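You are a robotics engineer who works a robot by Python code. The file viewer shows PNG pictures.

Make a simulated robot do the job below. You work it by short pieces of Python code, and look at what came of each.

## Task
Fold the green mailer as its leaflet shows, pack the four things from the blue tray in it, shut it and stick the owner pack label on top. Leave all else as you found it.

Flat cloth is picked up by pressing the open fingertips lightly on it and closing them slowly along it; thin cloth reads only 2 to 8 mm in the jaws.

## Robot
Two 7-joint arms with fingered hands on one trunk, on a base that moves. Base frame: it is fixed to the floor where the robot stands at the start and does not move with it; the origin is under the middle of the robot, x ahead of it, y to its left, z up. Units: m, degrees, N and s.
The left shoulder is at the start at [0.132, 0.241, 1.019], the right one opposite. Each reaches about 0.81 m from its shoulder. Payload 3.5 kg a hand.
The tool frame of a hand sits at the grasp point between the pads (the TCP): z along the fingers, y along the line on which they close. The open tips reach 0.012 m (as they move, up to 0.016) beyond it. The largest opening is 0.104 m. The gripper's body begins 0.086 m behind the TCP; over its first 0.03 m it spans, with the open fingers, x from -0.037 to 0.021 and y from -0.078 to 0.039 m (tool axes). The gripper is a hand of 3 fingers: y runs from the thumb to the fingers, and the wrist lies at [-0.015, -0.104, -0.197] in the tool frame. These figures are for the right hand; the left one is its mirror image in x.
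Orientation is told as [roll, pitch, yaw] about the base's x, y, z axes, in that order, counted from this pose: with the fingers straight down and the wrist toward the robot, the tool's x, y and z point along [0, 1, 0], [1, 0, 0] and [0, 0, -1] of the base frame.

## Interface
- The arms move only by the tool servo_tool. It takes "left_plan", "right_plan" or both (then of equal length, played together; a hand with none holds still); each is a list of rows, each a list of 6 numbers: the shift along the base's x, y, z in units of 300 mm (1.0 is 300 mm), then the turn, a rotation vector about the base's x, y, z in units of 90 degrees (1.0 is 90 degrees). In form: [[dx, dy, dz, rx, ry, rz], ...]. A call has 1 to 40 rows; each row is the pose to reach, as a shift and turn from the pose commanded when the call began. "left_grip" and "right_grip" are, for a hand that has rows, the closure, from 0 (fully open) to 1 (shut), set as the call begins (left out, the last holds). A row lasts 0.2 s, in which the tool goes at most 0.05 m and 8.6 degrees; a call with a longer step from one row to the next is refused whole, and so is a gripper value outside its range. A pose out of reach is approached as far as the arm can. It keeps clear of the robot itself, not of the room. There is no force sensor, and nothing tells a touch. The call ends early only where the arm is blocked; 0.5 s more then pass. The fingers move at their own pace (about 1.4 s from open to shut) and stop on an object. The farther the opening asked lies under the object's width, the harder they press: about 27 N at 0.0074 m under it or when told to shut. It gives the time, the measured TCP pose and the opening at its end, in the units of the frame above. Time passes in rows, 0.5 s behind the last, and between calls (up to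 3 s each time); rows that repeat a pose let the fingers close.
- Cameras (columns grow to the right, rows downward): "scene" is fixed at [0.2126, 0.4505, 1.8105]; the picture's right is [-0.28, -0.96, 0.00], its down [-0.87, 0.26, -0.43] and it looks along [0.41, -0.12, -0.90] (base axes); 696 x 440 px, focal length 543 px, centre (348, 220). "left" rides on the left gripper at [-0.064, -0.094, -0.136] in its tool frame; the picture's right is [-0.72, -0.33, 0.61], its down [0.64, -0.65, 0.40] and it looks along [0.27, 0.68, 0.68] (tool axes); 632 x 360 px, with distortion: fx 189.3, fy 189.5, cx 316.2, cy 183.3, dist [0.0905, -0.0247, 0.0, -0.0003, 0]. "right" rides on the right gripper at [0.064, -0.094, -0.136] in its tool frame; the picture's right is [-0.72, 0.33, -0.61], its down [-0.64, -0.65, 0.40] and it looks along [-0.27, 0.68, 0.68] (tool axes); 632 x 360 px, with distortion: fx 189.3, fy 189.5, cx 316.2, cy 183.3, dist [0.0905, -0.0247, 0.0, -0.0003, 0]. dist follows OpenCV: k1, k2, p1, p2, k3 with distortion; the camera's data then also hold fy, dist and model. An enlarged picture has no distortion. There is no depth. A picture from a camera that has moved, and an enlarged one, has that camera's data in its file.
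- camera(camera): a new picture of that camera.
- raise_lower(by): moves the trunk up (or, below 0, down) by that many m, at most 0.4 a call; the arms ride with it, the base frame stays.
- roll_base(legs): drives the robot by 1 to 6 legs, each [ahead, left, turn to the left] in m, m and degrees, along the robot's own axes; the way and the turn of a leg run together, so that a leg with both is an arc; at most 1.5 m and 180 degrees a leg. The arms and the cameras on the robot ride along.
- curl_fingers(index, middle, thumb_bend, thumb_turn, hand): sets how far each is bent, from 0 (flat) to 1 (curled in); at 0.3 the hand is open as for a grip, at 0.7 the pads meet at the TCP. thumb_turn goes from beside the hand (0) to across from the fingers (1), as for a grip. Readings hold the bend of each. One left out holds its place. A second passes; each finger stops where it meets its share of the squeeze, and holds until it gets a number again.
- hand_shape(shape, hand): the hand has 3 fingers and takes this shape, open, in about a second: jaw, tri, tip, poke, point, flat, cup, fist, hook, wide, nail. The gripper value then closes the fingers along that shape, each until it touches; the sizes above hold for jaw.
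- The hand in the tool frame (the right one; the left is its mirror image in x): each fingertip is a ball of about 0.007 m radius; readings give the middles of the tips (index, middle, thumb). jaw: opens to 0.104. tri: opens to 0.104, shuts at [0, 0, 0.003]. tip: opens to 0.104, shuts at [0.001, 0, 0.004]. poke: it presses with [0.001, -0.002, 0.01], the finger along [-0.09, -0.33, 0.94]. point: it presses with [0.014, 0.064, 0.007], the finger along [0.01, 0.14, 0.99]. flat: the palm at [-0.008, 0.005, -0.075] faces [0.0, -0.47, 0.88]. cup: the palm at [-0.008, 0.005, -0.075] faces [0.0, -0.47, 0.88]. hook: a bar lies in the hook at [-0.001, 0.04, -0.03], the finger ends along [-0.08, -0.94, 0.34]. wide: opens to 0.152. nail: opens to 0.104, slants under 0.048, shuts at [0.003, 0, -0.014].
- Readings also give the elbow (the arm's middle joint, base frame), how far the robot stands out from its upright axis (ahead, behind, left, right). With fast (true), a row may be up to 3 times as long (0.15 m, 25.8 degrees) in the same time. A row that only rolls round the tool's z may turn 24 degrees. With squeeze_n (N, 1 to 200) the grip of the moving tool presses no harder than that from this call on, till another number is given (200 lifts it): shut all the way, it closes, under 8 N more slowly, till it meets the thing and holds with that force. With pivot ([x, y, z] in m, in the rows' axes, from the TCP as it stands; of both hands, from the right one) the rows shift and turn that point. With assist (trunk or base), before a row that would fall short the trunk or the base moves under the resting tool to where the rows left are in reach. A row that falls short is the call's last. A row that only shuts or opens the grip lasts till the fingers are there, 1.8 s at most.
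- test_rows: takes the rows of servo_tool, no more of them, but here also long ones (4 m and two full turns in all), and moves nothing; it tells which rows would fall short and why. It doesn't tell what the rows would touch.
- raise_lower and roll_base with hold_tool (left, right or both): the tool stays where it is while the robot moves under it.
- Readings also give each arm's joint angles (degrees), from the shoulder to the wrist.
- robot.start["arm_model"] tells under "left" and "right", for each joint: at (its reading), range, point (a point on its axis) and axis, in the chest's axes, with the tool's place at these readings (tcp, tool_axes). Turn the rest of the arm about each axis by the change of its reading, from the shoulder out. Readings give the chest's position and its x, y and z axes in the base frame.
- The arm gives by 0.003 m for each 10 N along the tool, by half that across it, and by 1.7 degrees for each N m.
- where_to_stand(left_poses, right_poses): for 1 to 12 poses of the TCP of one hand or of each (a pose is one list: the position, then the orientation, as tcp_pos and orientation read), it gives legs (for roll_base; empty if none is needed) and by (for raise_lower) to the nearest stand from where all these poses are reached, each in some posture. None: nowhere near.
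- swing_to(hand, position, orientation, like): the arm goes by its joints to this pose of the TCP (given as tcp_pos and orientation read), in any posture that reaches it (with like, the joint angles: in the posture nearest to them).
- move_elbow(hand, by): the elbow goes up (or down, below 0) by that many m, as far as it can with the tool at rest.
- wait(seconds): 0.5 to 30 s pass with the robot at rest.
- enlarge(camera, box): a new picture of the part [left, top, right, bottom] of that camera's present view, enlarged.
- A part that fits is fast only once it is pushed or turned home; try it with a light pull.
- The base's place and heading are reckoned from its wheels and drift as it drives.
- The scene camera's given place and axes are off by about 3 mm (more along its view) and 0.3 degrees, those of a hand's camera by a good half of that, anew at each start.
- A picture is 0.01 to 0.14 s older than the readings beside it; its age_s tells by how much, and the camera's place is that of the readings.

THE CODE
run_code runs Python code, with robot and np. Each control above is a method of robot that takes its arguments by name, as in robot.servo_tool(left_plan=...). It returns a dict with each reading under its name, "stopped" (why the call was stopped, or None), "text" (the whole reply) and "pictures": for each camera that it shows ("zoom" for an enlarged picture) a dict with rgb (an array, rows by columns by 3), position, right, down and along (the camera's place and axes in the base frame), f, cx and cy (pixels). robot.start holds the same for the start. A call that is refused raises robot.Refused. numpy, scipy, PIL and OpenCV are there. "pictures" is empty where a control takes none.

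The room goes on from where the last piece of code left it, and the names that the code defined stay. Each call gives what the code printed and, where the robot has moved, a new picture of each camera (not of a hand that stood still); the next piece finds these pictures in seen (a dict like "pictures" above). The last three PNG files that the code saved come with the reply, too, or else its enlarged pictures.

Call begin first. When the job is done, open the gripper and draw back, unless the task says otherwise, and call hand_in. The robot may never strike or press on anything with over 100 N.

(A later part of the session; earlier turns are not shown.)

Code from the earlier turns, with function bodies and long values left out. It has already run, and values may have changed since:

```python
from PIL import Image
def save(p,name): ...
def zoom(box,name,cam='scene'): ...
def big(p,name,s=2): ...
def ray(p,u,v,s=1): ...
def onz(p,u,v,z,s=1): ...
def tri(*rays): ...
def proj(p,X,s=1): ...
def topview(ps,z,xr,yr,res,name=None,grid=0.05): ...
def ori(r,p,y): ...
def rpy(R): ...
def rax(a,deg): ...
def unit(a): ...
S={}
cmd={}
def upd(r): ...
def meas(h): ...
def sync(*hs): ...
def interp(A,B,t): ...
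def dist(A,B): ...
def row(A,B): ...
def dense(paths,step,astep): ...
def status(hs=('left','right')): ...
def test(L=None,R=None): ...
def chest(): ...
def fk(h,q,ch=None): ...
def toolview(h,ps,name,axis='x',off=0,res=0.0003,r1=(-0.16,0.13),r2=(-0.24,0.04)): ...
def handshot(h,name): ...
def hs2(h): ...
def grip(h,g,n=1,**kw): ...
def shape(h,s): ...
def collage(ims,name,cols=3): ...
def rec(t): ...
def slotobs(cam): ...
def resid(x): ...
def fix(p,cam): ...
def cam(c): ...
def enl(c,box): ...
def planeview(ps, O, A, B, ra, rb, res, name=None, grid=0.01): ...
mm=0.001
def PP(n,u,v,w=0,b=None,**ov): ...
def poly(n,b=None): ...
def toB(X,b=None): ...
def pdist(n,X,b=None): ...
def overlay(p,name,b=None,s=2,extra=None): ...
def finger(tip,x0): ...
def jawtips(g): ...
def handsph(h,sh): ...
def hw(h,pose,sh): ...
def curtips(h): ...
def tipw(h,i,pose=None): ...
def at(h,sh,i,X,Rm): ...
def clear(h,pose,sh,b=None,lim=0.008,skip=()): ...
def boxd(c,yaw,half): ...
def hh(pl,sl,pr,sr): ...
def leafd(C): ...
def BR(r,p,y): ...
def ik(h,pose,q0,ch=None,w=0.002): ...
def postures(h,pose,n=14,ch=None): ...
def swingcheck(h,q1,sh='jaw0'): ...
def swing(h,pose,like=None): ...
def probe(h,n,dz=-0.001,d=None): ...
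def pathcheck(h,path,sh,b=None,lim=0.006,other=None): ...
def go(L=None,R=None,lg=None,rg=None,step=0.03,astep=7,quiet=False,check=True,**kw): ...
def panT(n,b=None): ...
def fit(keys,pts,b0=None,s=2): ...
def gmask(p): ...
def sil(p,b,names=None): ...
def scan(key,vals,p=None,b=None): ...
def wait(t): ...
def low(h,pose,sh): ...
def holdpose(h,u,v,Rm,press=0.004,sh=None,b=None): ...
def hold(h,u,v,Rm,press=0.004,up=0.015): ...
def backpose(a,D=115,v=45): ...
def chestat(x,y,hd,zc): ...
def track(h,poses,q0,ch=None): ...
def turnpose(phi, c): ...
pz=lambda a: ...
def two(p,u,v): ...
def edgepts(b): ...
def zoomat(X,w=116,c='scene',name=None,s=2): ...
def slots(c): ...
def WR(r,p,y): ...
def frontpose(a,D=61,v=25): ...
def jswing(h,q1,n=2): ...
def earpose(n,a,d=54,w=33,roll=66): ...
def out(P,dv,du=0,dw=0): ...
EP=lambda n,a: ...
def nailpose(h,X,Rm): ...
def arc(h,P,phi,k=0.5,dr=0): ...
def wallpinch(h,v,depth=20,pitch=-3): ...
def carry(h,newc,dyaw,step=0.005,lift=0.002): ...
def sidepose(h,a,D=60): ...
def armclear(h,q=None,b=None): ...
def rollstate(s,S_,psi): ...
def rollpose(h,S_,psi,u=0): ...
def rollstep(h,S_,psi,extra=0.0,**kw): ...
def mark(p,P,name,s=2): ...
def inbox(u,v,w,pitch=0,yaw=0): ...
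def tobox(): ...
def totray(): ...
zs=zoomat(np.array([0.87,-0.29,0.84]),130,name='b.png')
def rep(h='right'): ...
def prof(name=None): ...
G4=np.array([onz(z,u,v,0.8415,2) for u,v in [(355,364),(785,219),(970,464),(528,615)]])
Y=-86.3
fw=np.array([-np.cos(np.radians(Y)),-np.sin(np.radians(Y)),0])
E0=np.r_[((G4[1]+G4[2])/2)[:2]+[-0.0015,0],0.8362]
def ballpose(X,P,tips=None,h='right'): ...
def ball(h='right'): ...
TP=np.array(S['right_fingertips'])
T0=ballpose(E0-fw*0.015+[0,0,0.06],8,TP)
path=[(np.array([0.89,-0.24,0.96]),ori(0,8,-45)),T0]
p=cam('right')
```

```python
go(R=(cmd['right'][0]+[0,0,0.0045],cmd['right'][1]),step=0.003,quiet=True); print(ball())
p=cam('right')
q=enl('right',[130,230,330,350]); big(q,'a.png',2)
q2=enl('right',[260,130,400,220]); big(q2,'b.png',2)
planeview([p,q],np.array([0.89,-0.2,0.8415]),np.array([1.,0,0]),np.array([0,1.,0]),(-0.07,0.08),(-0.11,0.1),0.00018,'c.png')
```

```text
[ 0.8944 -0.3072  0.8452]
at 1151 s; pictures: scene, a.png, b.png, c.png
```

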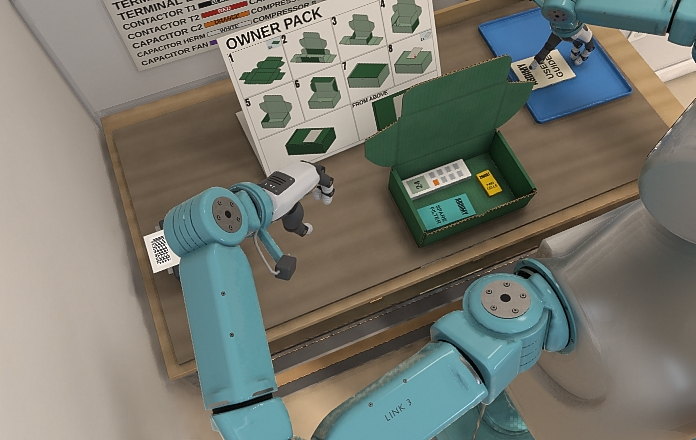

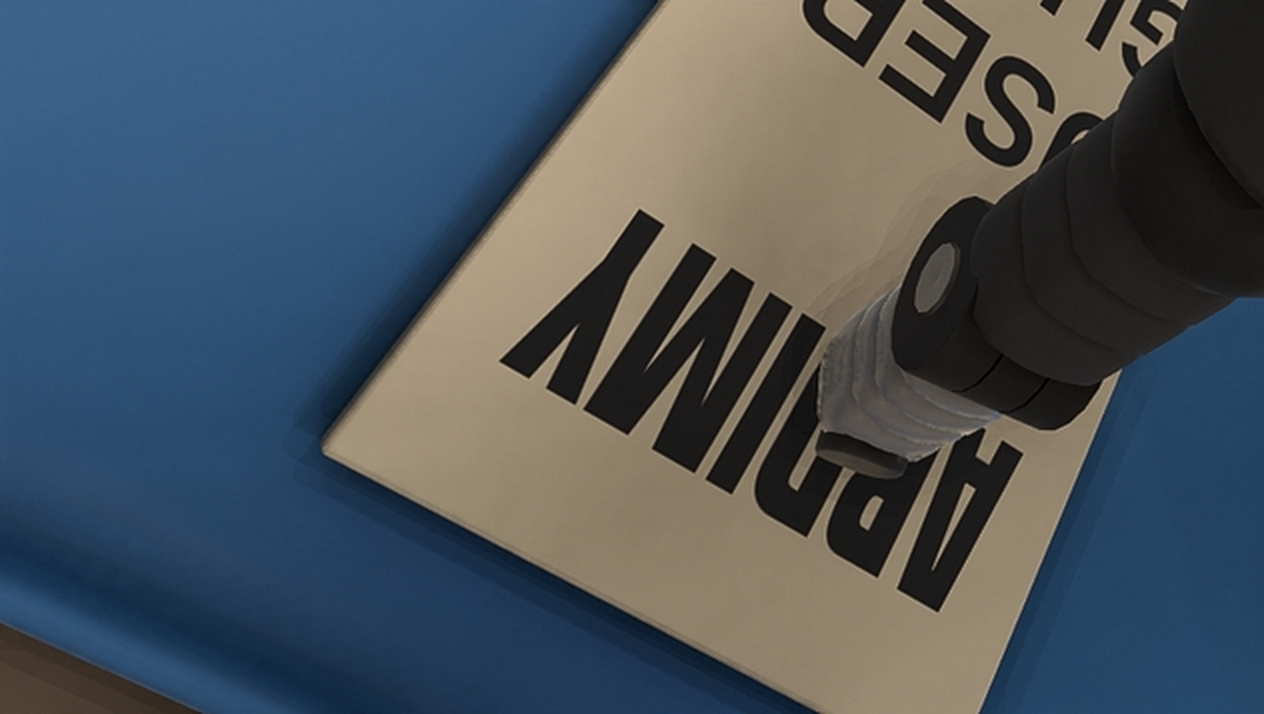

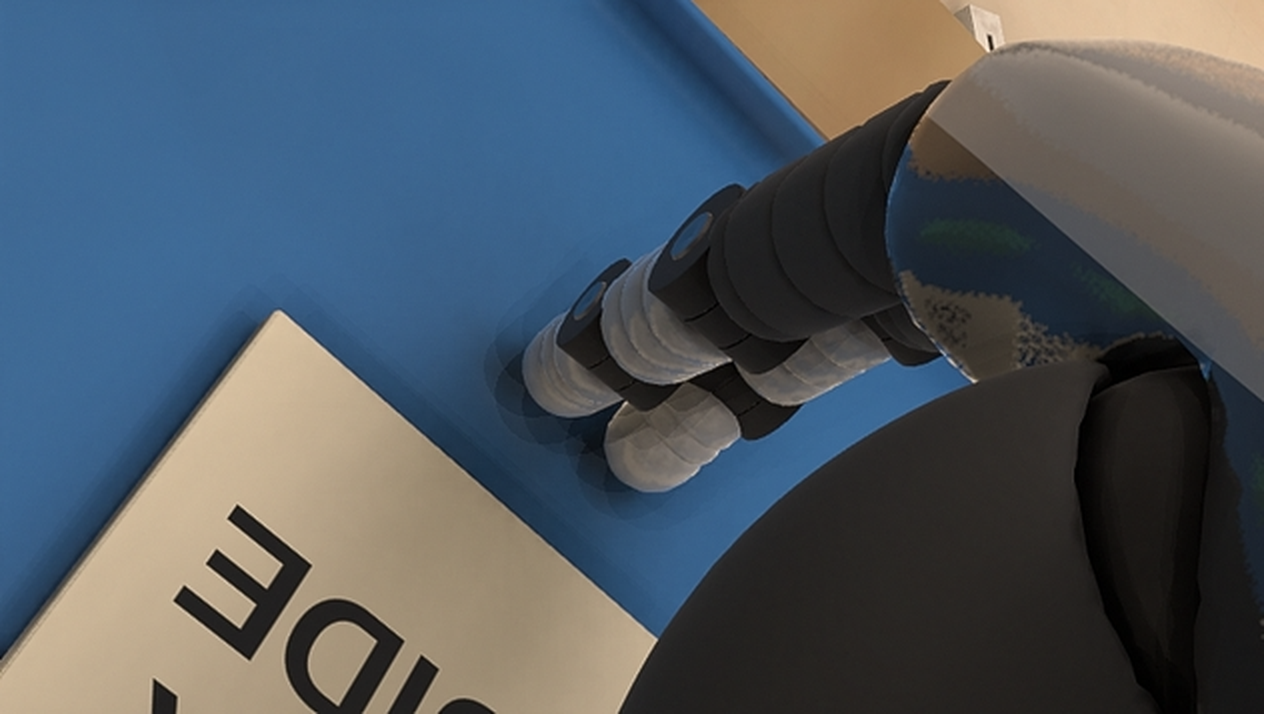

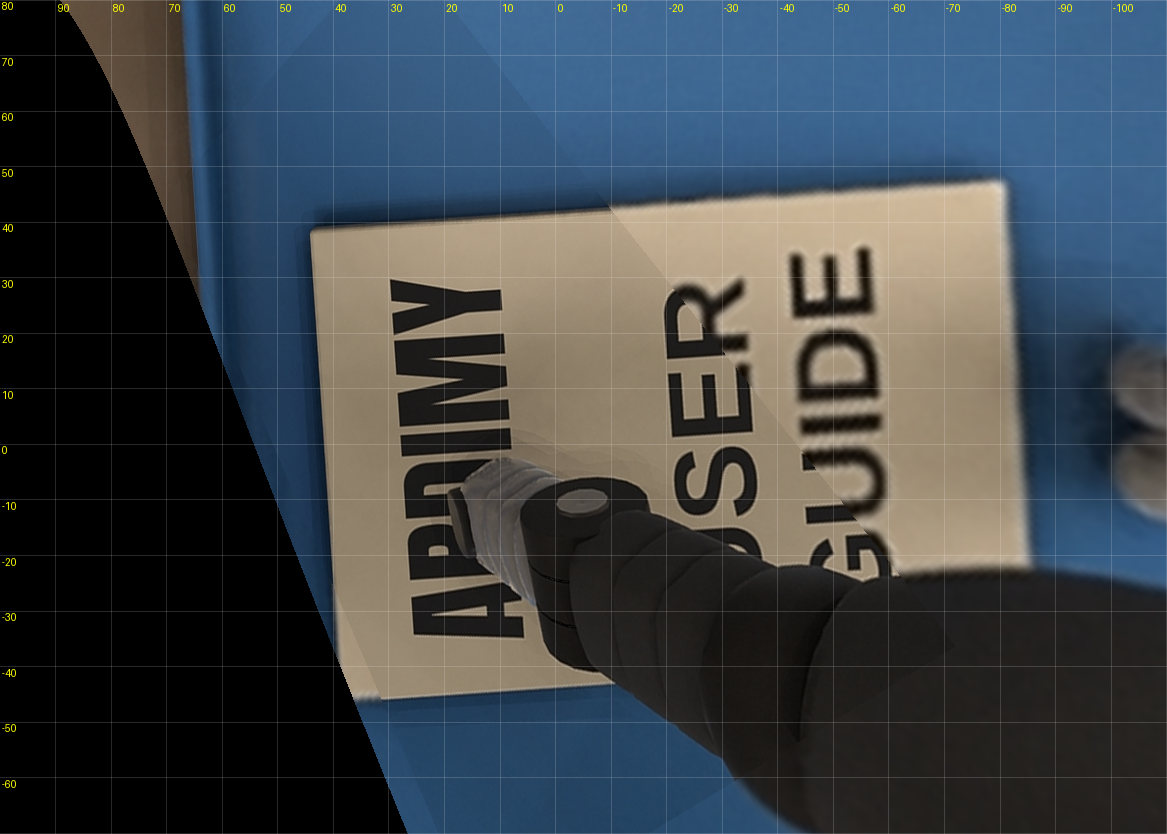

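```python
zn=zoomat(np.array([0.87,-0.29,0.84]),130)
a=np.asarray(zs['rgb']).astype(float); b=np.asarray(zn['rgb']).astype(float)
im=np.stack([a[...,2],b[...,2],b[...,2]],-1).astype(np.uint8); Image.fromarray(im).resize((1392,880)).save('a.png')
```

```text
at 1153 s; pictures: a.png
```

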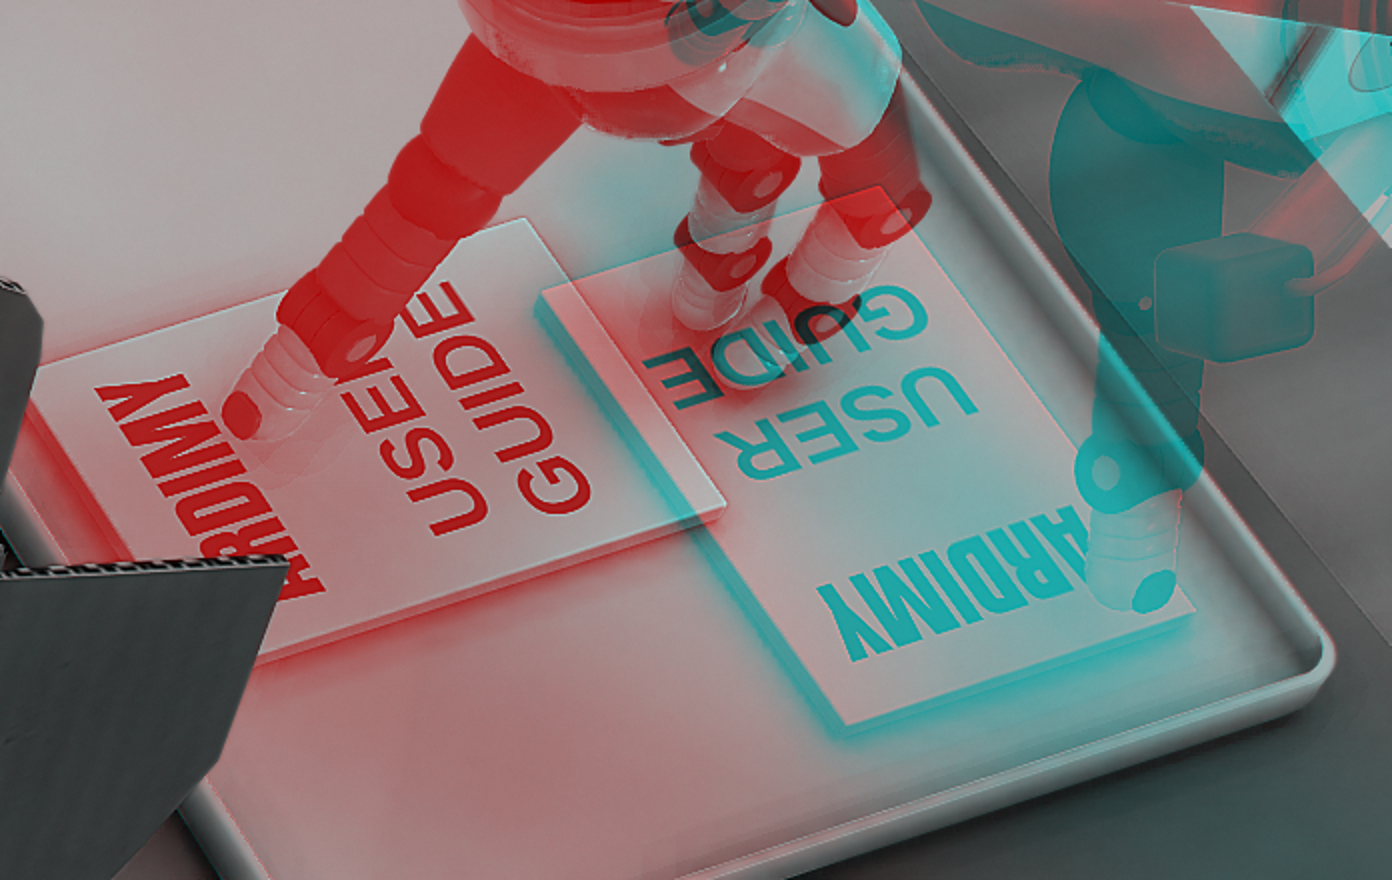

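```python
go(R=(cmd['right'][0]+fw*0.027,cmd['right'][1]),step=0.004,quiet=True); print(ball()); rep()
def gview(name='c.png'):
    p=cam('right'); return planeview([p],np.array([0.89,-0.2,0.8415]),np.array([1.,0,0]),np.array([0,1.,0]),(-0.07,0.08),(-0.11,0.1),0.00018,name)
gview()
zn=zoomat(np.array([0.89,-0.21,0.84]),130,name='a.png')
```

```text
[ 0.8932 -0.2805  0.8453]
0.0964 [0.31, 0.3, 0.34, 0.97] [[0.0067, 0.0582, 0.0033], [-0.0113, 0.0593, 0.004], [0.0007, -0.0587, 0.0015]] [0.8457 0.845  0.8654] [-1.6 -0.6  2.4]
at 1160 s; pictures: scene, right, c.png, a.png
```

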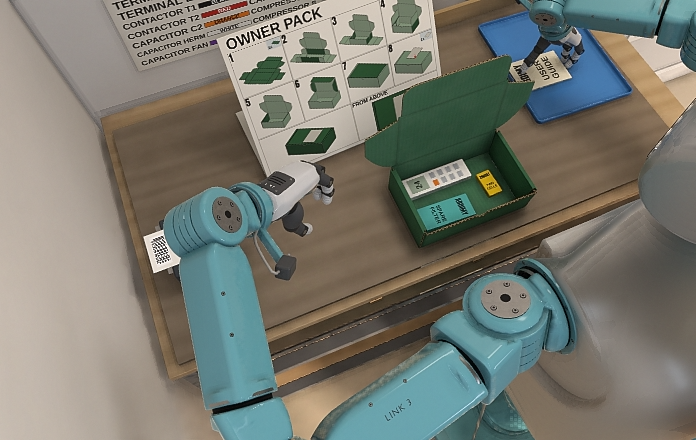

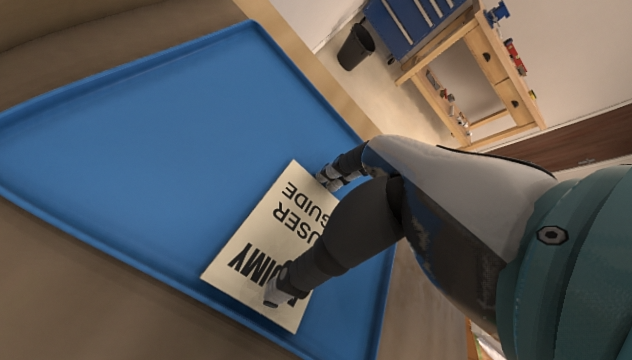

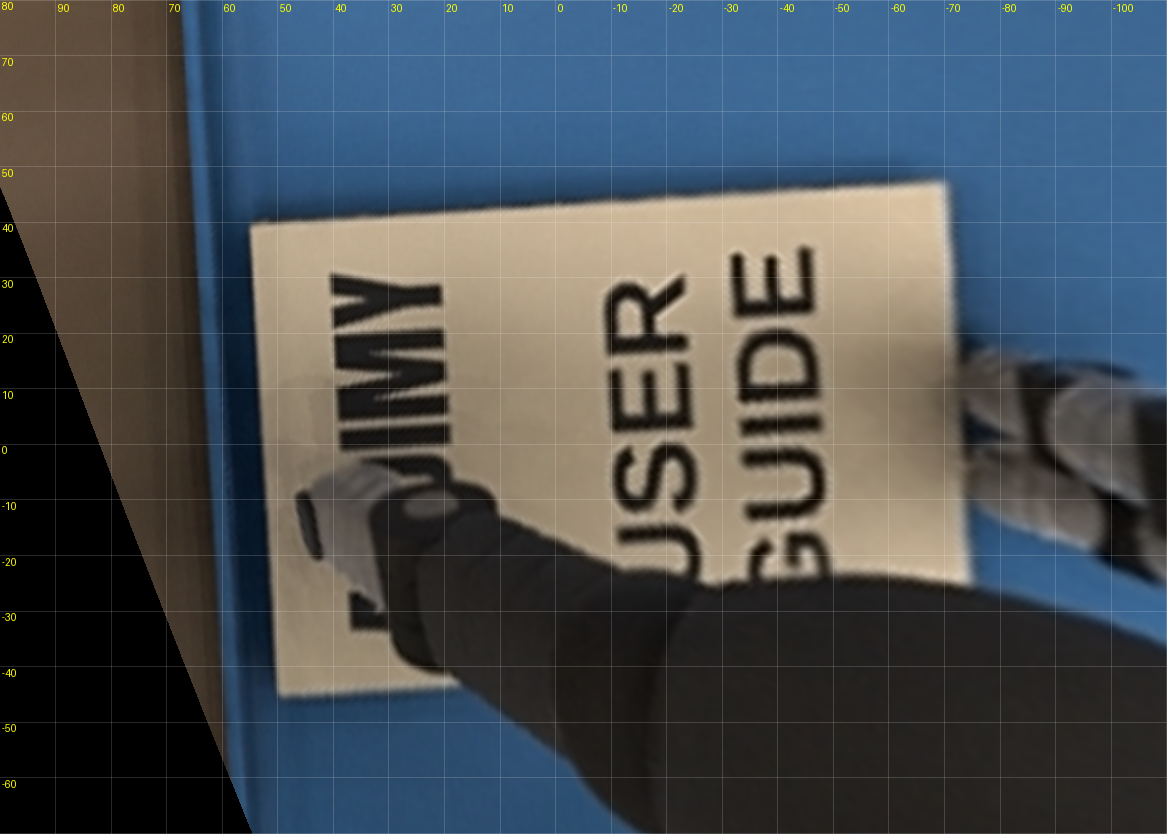

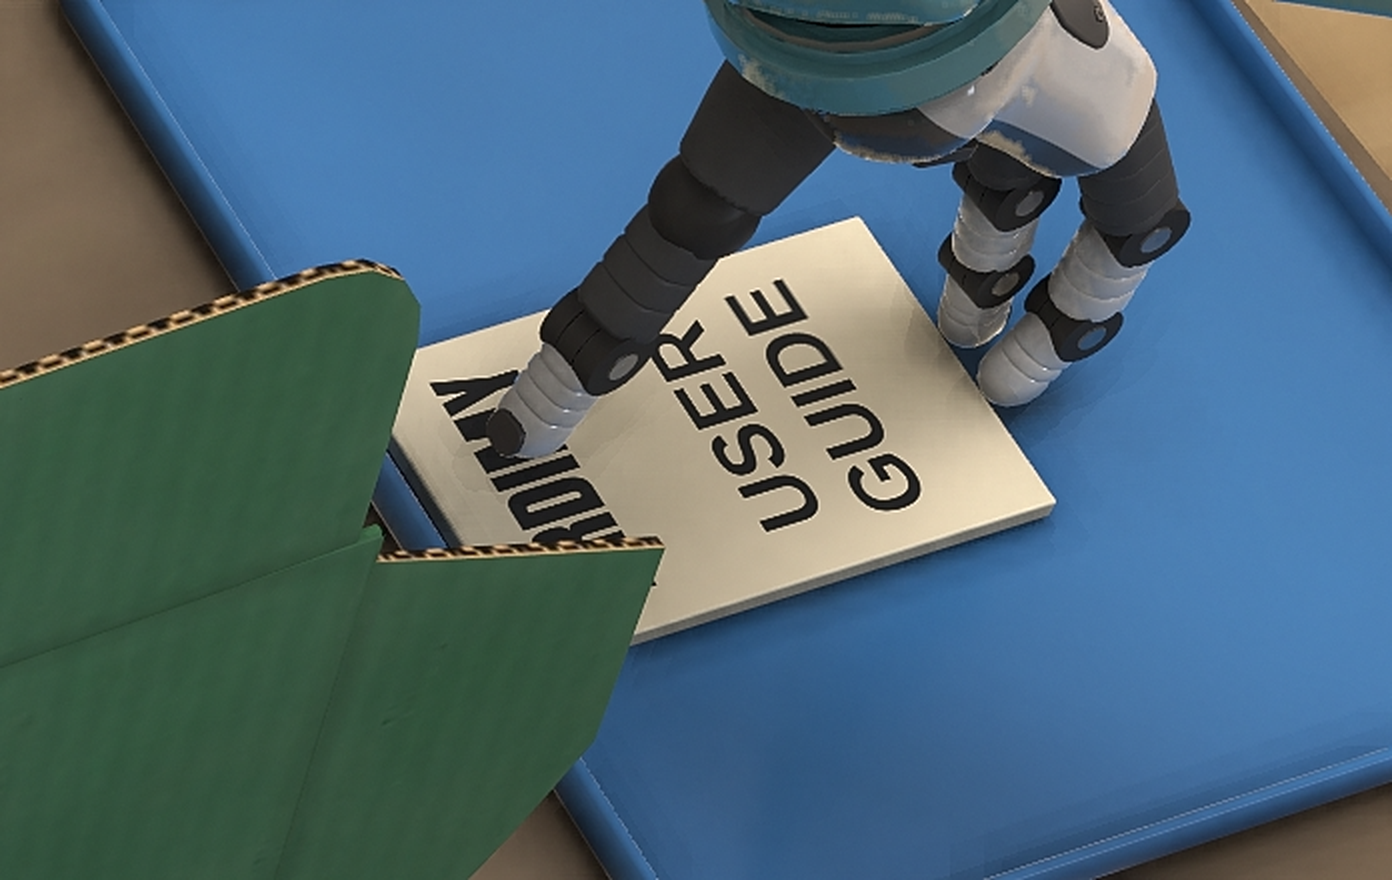

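```python
go(R=(cmd['right'][0]+fw*0.008,cmd['right'][1]),step=0.003,quiet=True); print(ball()); rep()
gview('c.png')
Bc=cmd['right'][0]+cmd['right'][1]@((TP[0]+TP[1])/2); print(Bc)
path=[]
for P,df,dz in [(17,1,0),(25,2,0.3),(33,2.5,1),(41,3,2.5),(49,3.5,5),(57,4,9)]:
    path.append(ballpose(Bc+fw*df*mm+[0,0,dz*mm],P,TP))
print(test(R=path))
```

```text
[ 0.8931 -0.2736  0.8461]
0.0965 [0.3, 0.3, 0.34, 0.97] [[0.0064, 0.0589, 0.003], [-0.0103, 0.0601, 0.004], [-0.0005, -0.0591, 0.0023]] [0.8466 0.8455 0.8654] [-1.5 -0.9  3.1]
[ 0.8943 -0.2719  0.8427]
every row is in reach
right fingertips at the last pose, as now bent (base frame): [[0.901, -0.268, 0.854], [0.884, -0.269, 0.853], [0.891, -0.205, 0.953]]
at 1165 s; pictures: scene, right, c.png
```

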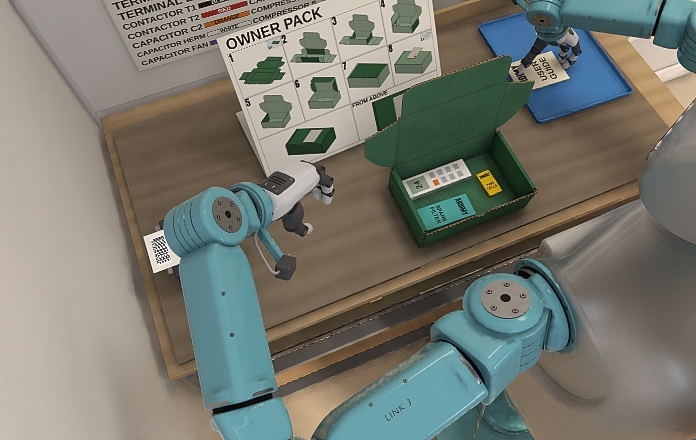

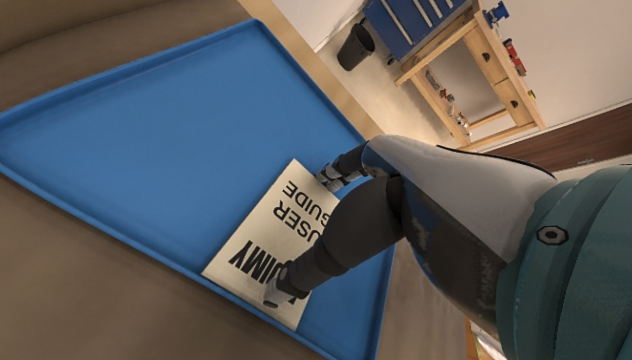

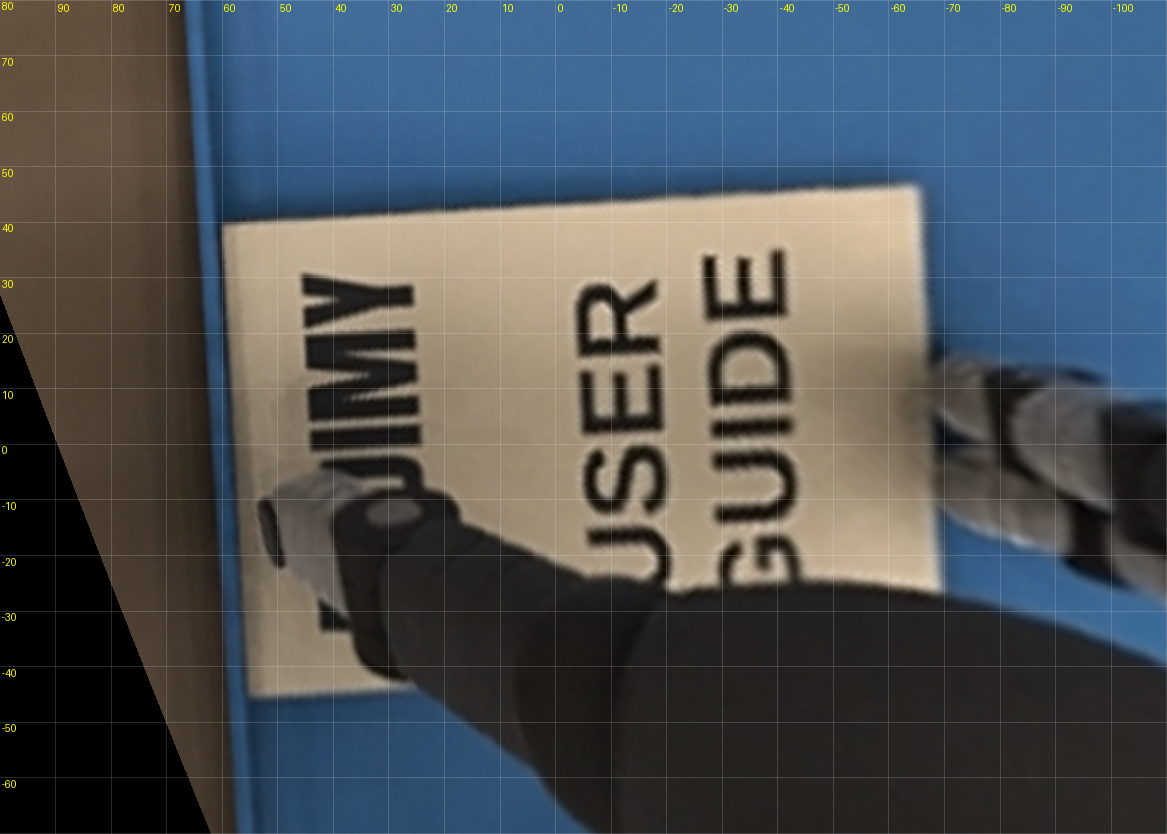

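```python
go(R=ballpose(Bc-fw*0.004,9,TP),quiet=True); print(ball())
path=[]
for P,df,dz in [(11,-1.5,0),(19,-0.5,0),(27,0,0.3),(35,0.5,1),(43,1,2.5),(51,1.3,5),(59,1.6,9)]:
    path.append(ballpose(Bc+fw*df*mm+[0,0,dz*mm],P,TP))
go(R=path,astep=8.3,step=0.04,check=False); print(ball()); rep()
zn=zoomat(np.array([0.89,-0.23,0.85]),116,name='a.png'); q2=enl('right',[230,120,410,230]); big(q2,'b.png',2)
```

```text
[ 0.8929 -0.2755  0.8443]
right tcp [ 0.8931 -0.2432  0.9065] rpy [-0.7, 58.5, -86.3] err [-1.5 -0.1  2.6] 0.9 w 0.0962 q [85.5, 44.9, -79.3, 59.8, 102.3, -81.0, 103.5] elb [0.6165, -0.4294, 1.1218]
[ 0.8922 -0.2718  0.8549]
0.0962 [0.31, 0.3, 0.34, 0.97] [[0.006, 0.0589, 0.0013], [-0.0114, 0.0589, 0.0041], [0.0013, -0.059, 0.0013]] [0.8556 0.8542 0.9561] [-1.5 -0.1  2.6]
at 1169 s; pictures: scene, right, a.png, b.png
```

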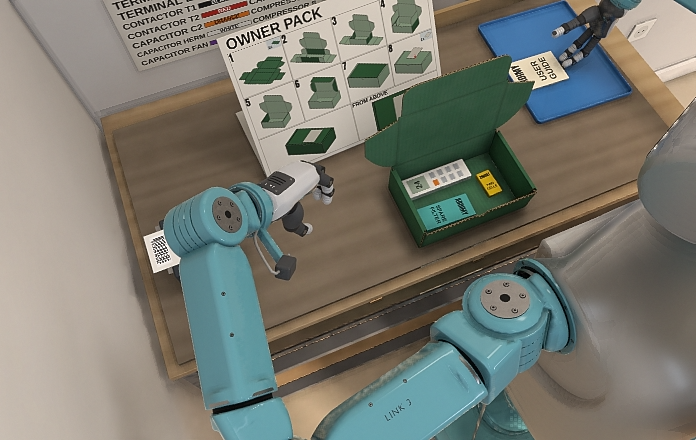

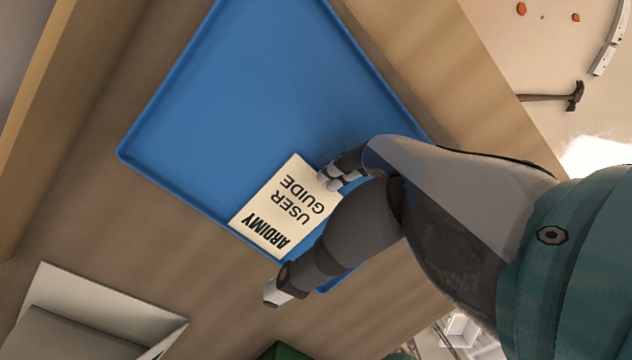

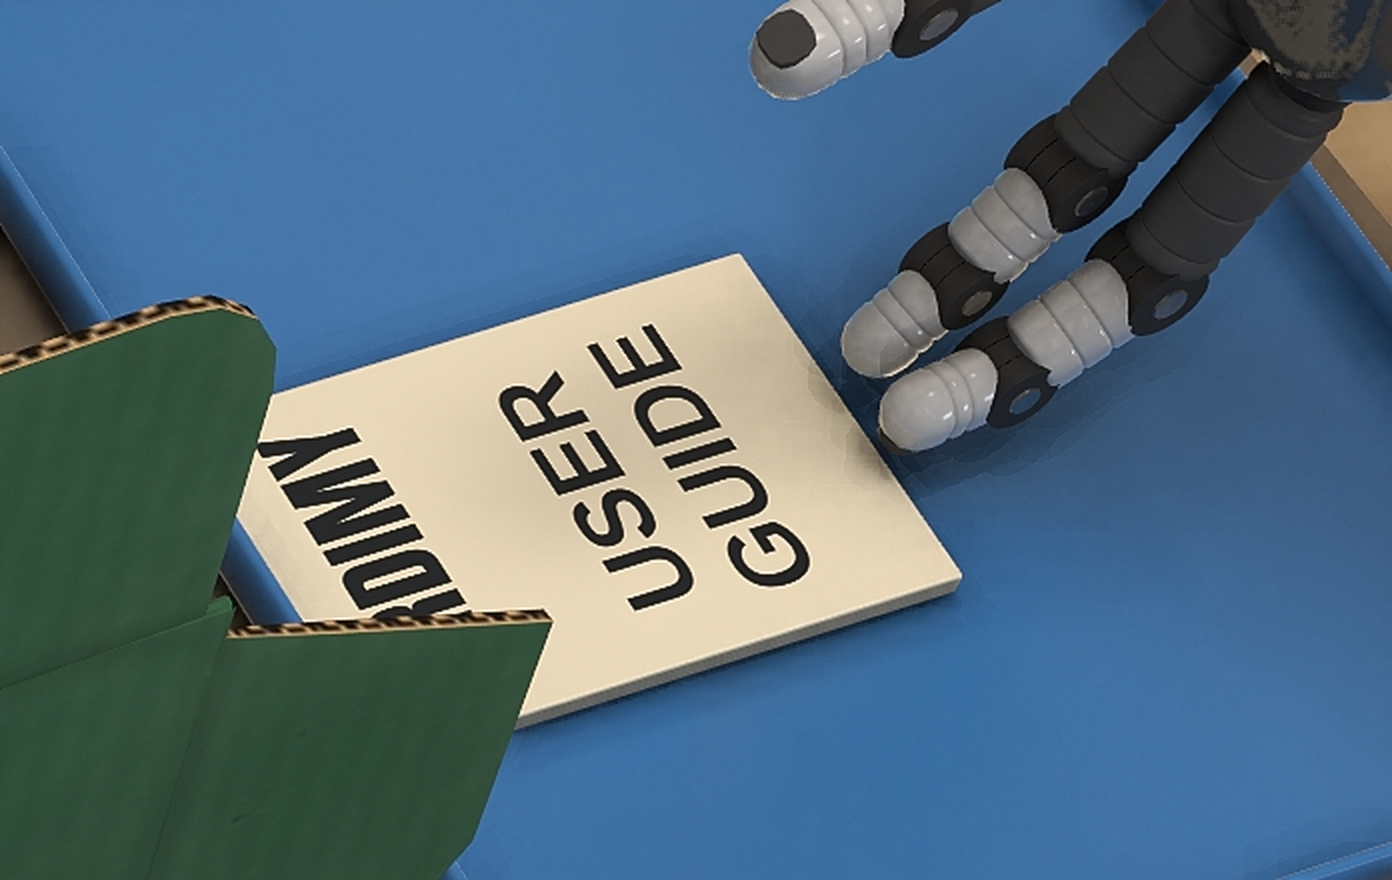

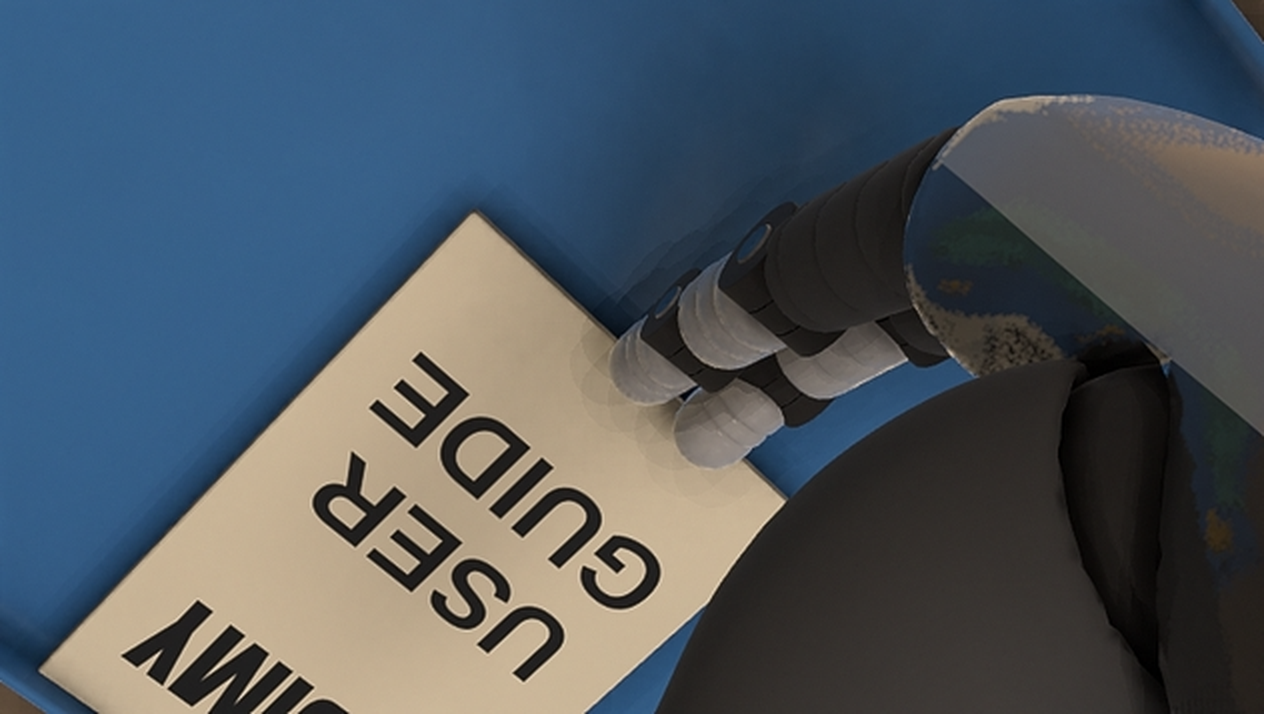

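```python
go(R=ballpose(Bc-fw*0.008+[0,0,0.009],62,TP),quiet=True); print(ball())
go(R=ballpose(Bc-fw*0.008+[0,0,0.005],62,TP),quiet=True); print(ball())
probe('right',6)
```

```text
[ 0.8933 -0.2805  0.8543]
[ 0.8921 -0.2806  0.8497]
[ 0.8954 -0.2554  0.9003] [-1.6 -0.8  1.8] [-0.1 -0.1  0.1] tipz [0.8495 0.8482 0.9535] [[0.006, 0.0589, 0.0013], [-0.0114, 0.0589, 0.0041], [0.0013, -0.059, 0.0013]]
[ 0.8954 -0.2554  0.8993] [-2.8 -0.1  1.6] [-0.1 -0.1  0.1] tipz [0.8483 0.847  0.9523] [[0.006, 0.0589, 0.0013], [-0.0114, 0.0589, 0.0041], [0.0013, -0.059, 0.0013]]
[ 0.8954 -0.2554  0.8983] [-1.9 -0.7  1.8] [-0.1 -0.1  0.1] tipz [0.8475 0.8462 0.9515] [[0.006, 0.0589, 0.0013], [-0.0114, 0.0589, 0.0041], [0.0013, -0.059, 0.0013]]
[ 0.8954 -0.2554  0.8973] [-1.6  0.4  2.4] [-0.1 -0.1  0.1] tipz [0.8471 0.8458 0.9511] [[0.006, 0.0589, 0.0013], [-0.0114, 0.0589, 0.0041], [0.0013, -0.059, 0.0013]]
[ 0.8954 -0.2554  0.8963] [-0.7  0.2  2.1] [-0.1 -0.1  0.1] tipz [0.8458 0.8445 0.9498] [[0.006, 0.0589, 0.0013], [-0.0114, 0.0589, 0.0041], [0.0013, -0.059, 0.0013]]
[ 0.8954 -0.2554  0.8953] [-0.8 -0.3  1.4] [-0.1 -0.1  0.1] tipz [0.8441 0.8428 0.9481] [[0.006, 0.0589, 0.0013], [-0.0114, 0.0589, 0.0041], [0.0013, -0.059, 0.0013]]
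at 1179 s; pictures: scene, right
```

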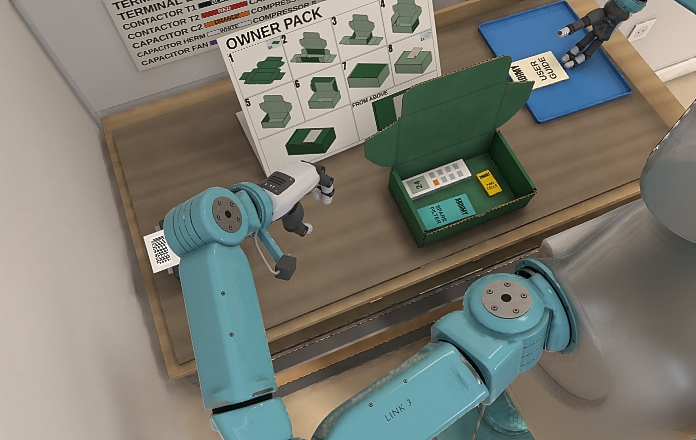

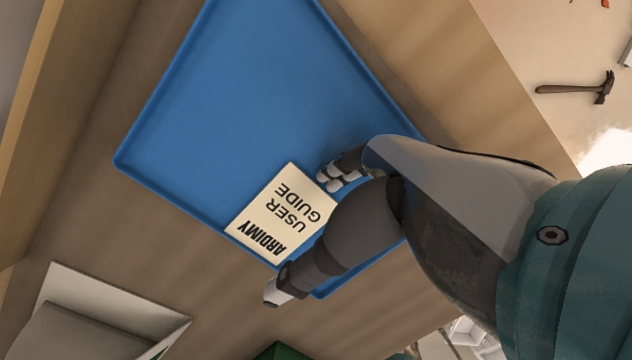

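```python
probe('right',5)
zn=zoomat(np.array([0.89,-0.25,0.85]),116,name='a.png')
```

```text
[ 0.8954 -0.2554  0.8943] [-0.8 -0.4  2. ] [-0.2 -0.1  0.1] tipz [0.8434 0.8434 0.9477] [[0.0063, 0.0579, 0.004], [-0.0112, 0.0579, 0.0039], [0.0013, -0.059, 0.0013]]
[ 0.8954 -0.2554  0.8933] [-0.   0.2  3.4] [-0.3 -0.1  0.1] tipz [0.8438 0.8439 0.9478] [[0.0063, 0.0579, 0.004], [-0.0112, 0.0579, 0.0039], [-0.0001, -0.0587, 0.0013]]
[ 0.8954 -0.2554  0.8923] [-0.   0.4  4.3] [-0.3 -0.1  0. ] tipz [0.8447 0.8438 0.9474] [[0.0054, 0.0572, 0.0033], [-0.0112, 0.0579, 0.0039], [0.0011, -0.059, 0.0024]]
[ 0.8954 -0.2554  0.8913] [0.5 0.3 5.2] [-0.4 -0.2  0. ] tipz [0.8459 0.8437 0.9473] [[0.0066, 0.0556, 0.0035], [-0.0112, 0.0579, 0.0039], [0.0011, -0.059, 0.0024]]
[ 0.8954 -0.2554  0.8903] [-1.4 -0.1  4.6] [-0.4  0.1  0.5] tipz [0.8439 0.8421 0.9457] [[0.0062, 0.0553, 0.0049], [-0.0112, 0.0579, 0.0039], [0.0011, -0.059, 0.0024]]
at 1187 s; pictures: scene, a.png
```

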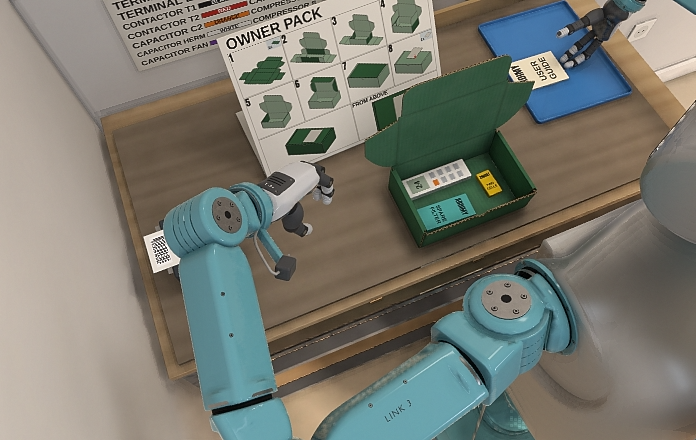

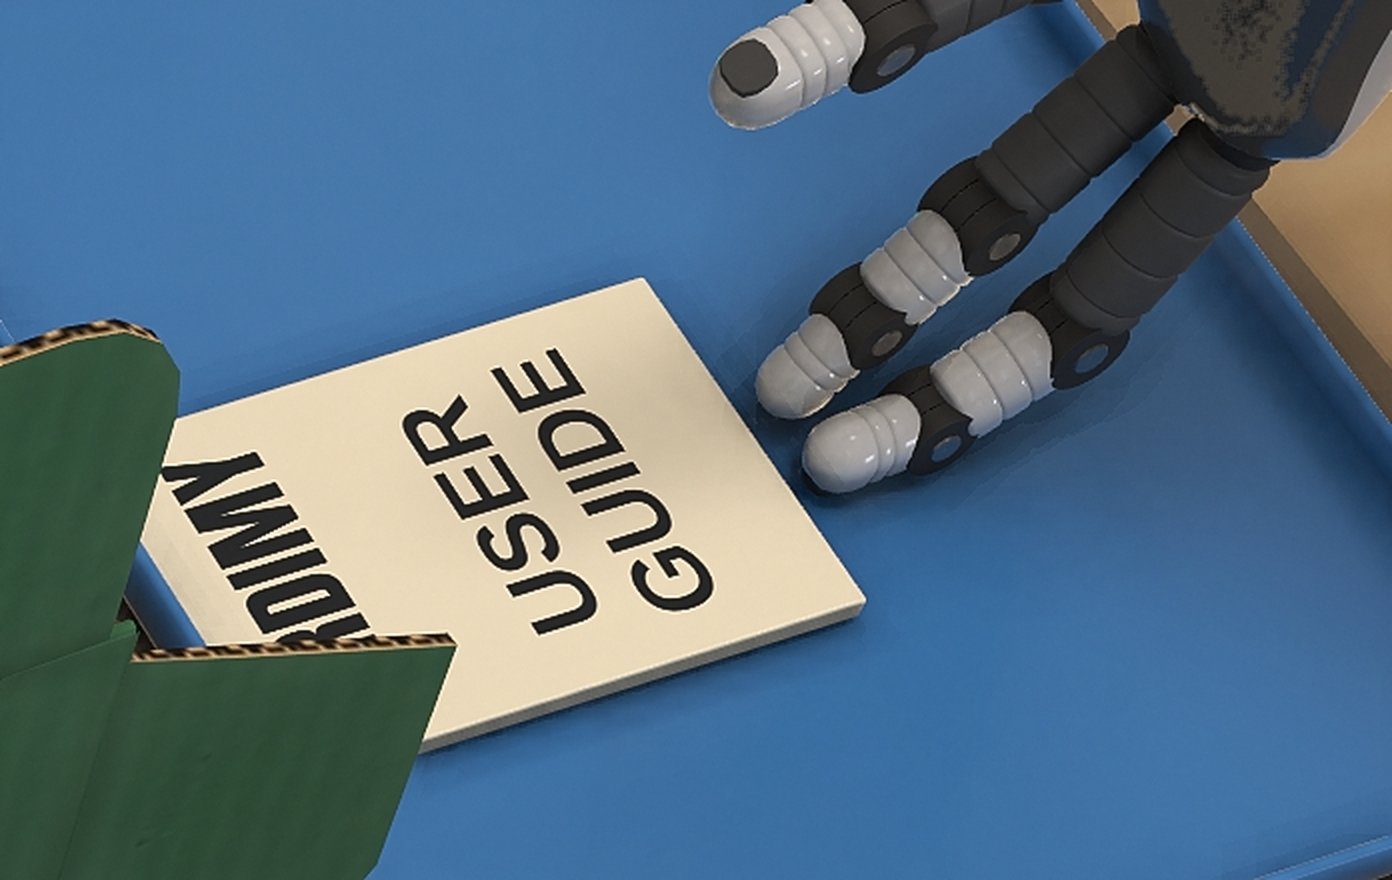

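```python
go(R=(cmd['right'][0]+[0,0,0.003],cmd['right'][1]),quiet=True); print(ball())
go(R=(cmd['right'][0]+fw*0.007,cmd['right'][1]),step=0.003,quiet=True); print(ball()); rep()
z1=zoomat(np.array([0.89,-0.25,0.85]),116,name='a.png')
go(R=(cmd['right'][0]+fw*0.004,cmd['right'][1]),step=0.003,quiet=True); print(ball()); rep()
z2=zoomat(np.array([0.89,-0.25,0.85]),116,name='b.png')
q2=enl('right',[270,140,380,210]); big(q2,'c.png',2)
```

```text
[ 0.8938 -0.2779  0.8445]
[ 0.8922 -0.2752  0.8462]
0.098 [0.32, 0.29, 0.34, 0.97] [[0.0062, 0.0553, 0.0049], [-0.011, 0.0609, 0.0033], [0.0011, -0.059, 0.0024]] [0.8482 0.8441 0.9497] [-2.  -2.4  5.8]
[ 0.8931 -0.272   0.8433]
0.0957 [0.31, 0.3, 0.34, 0.97] [[0.0061, 0.0585, 0.0027], [-0.011, 0.0596, 0.0032], [0.0011, -0.059, 0.0024]] [0.8439 0.8428 0.947 ] [-0.8 -1.6  3.2]
at 1195 s; pictures: scene, right, a.png, b.png, c.png
```

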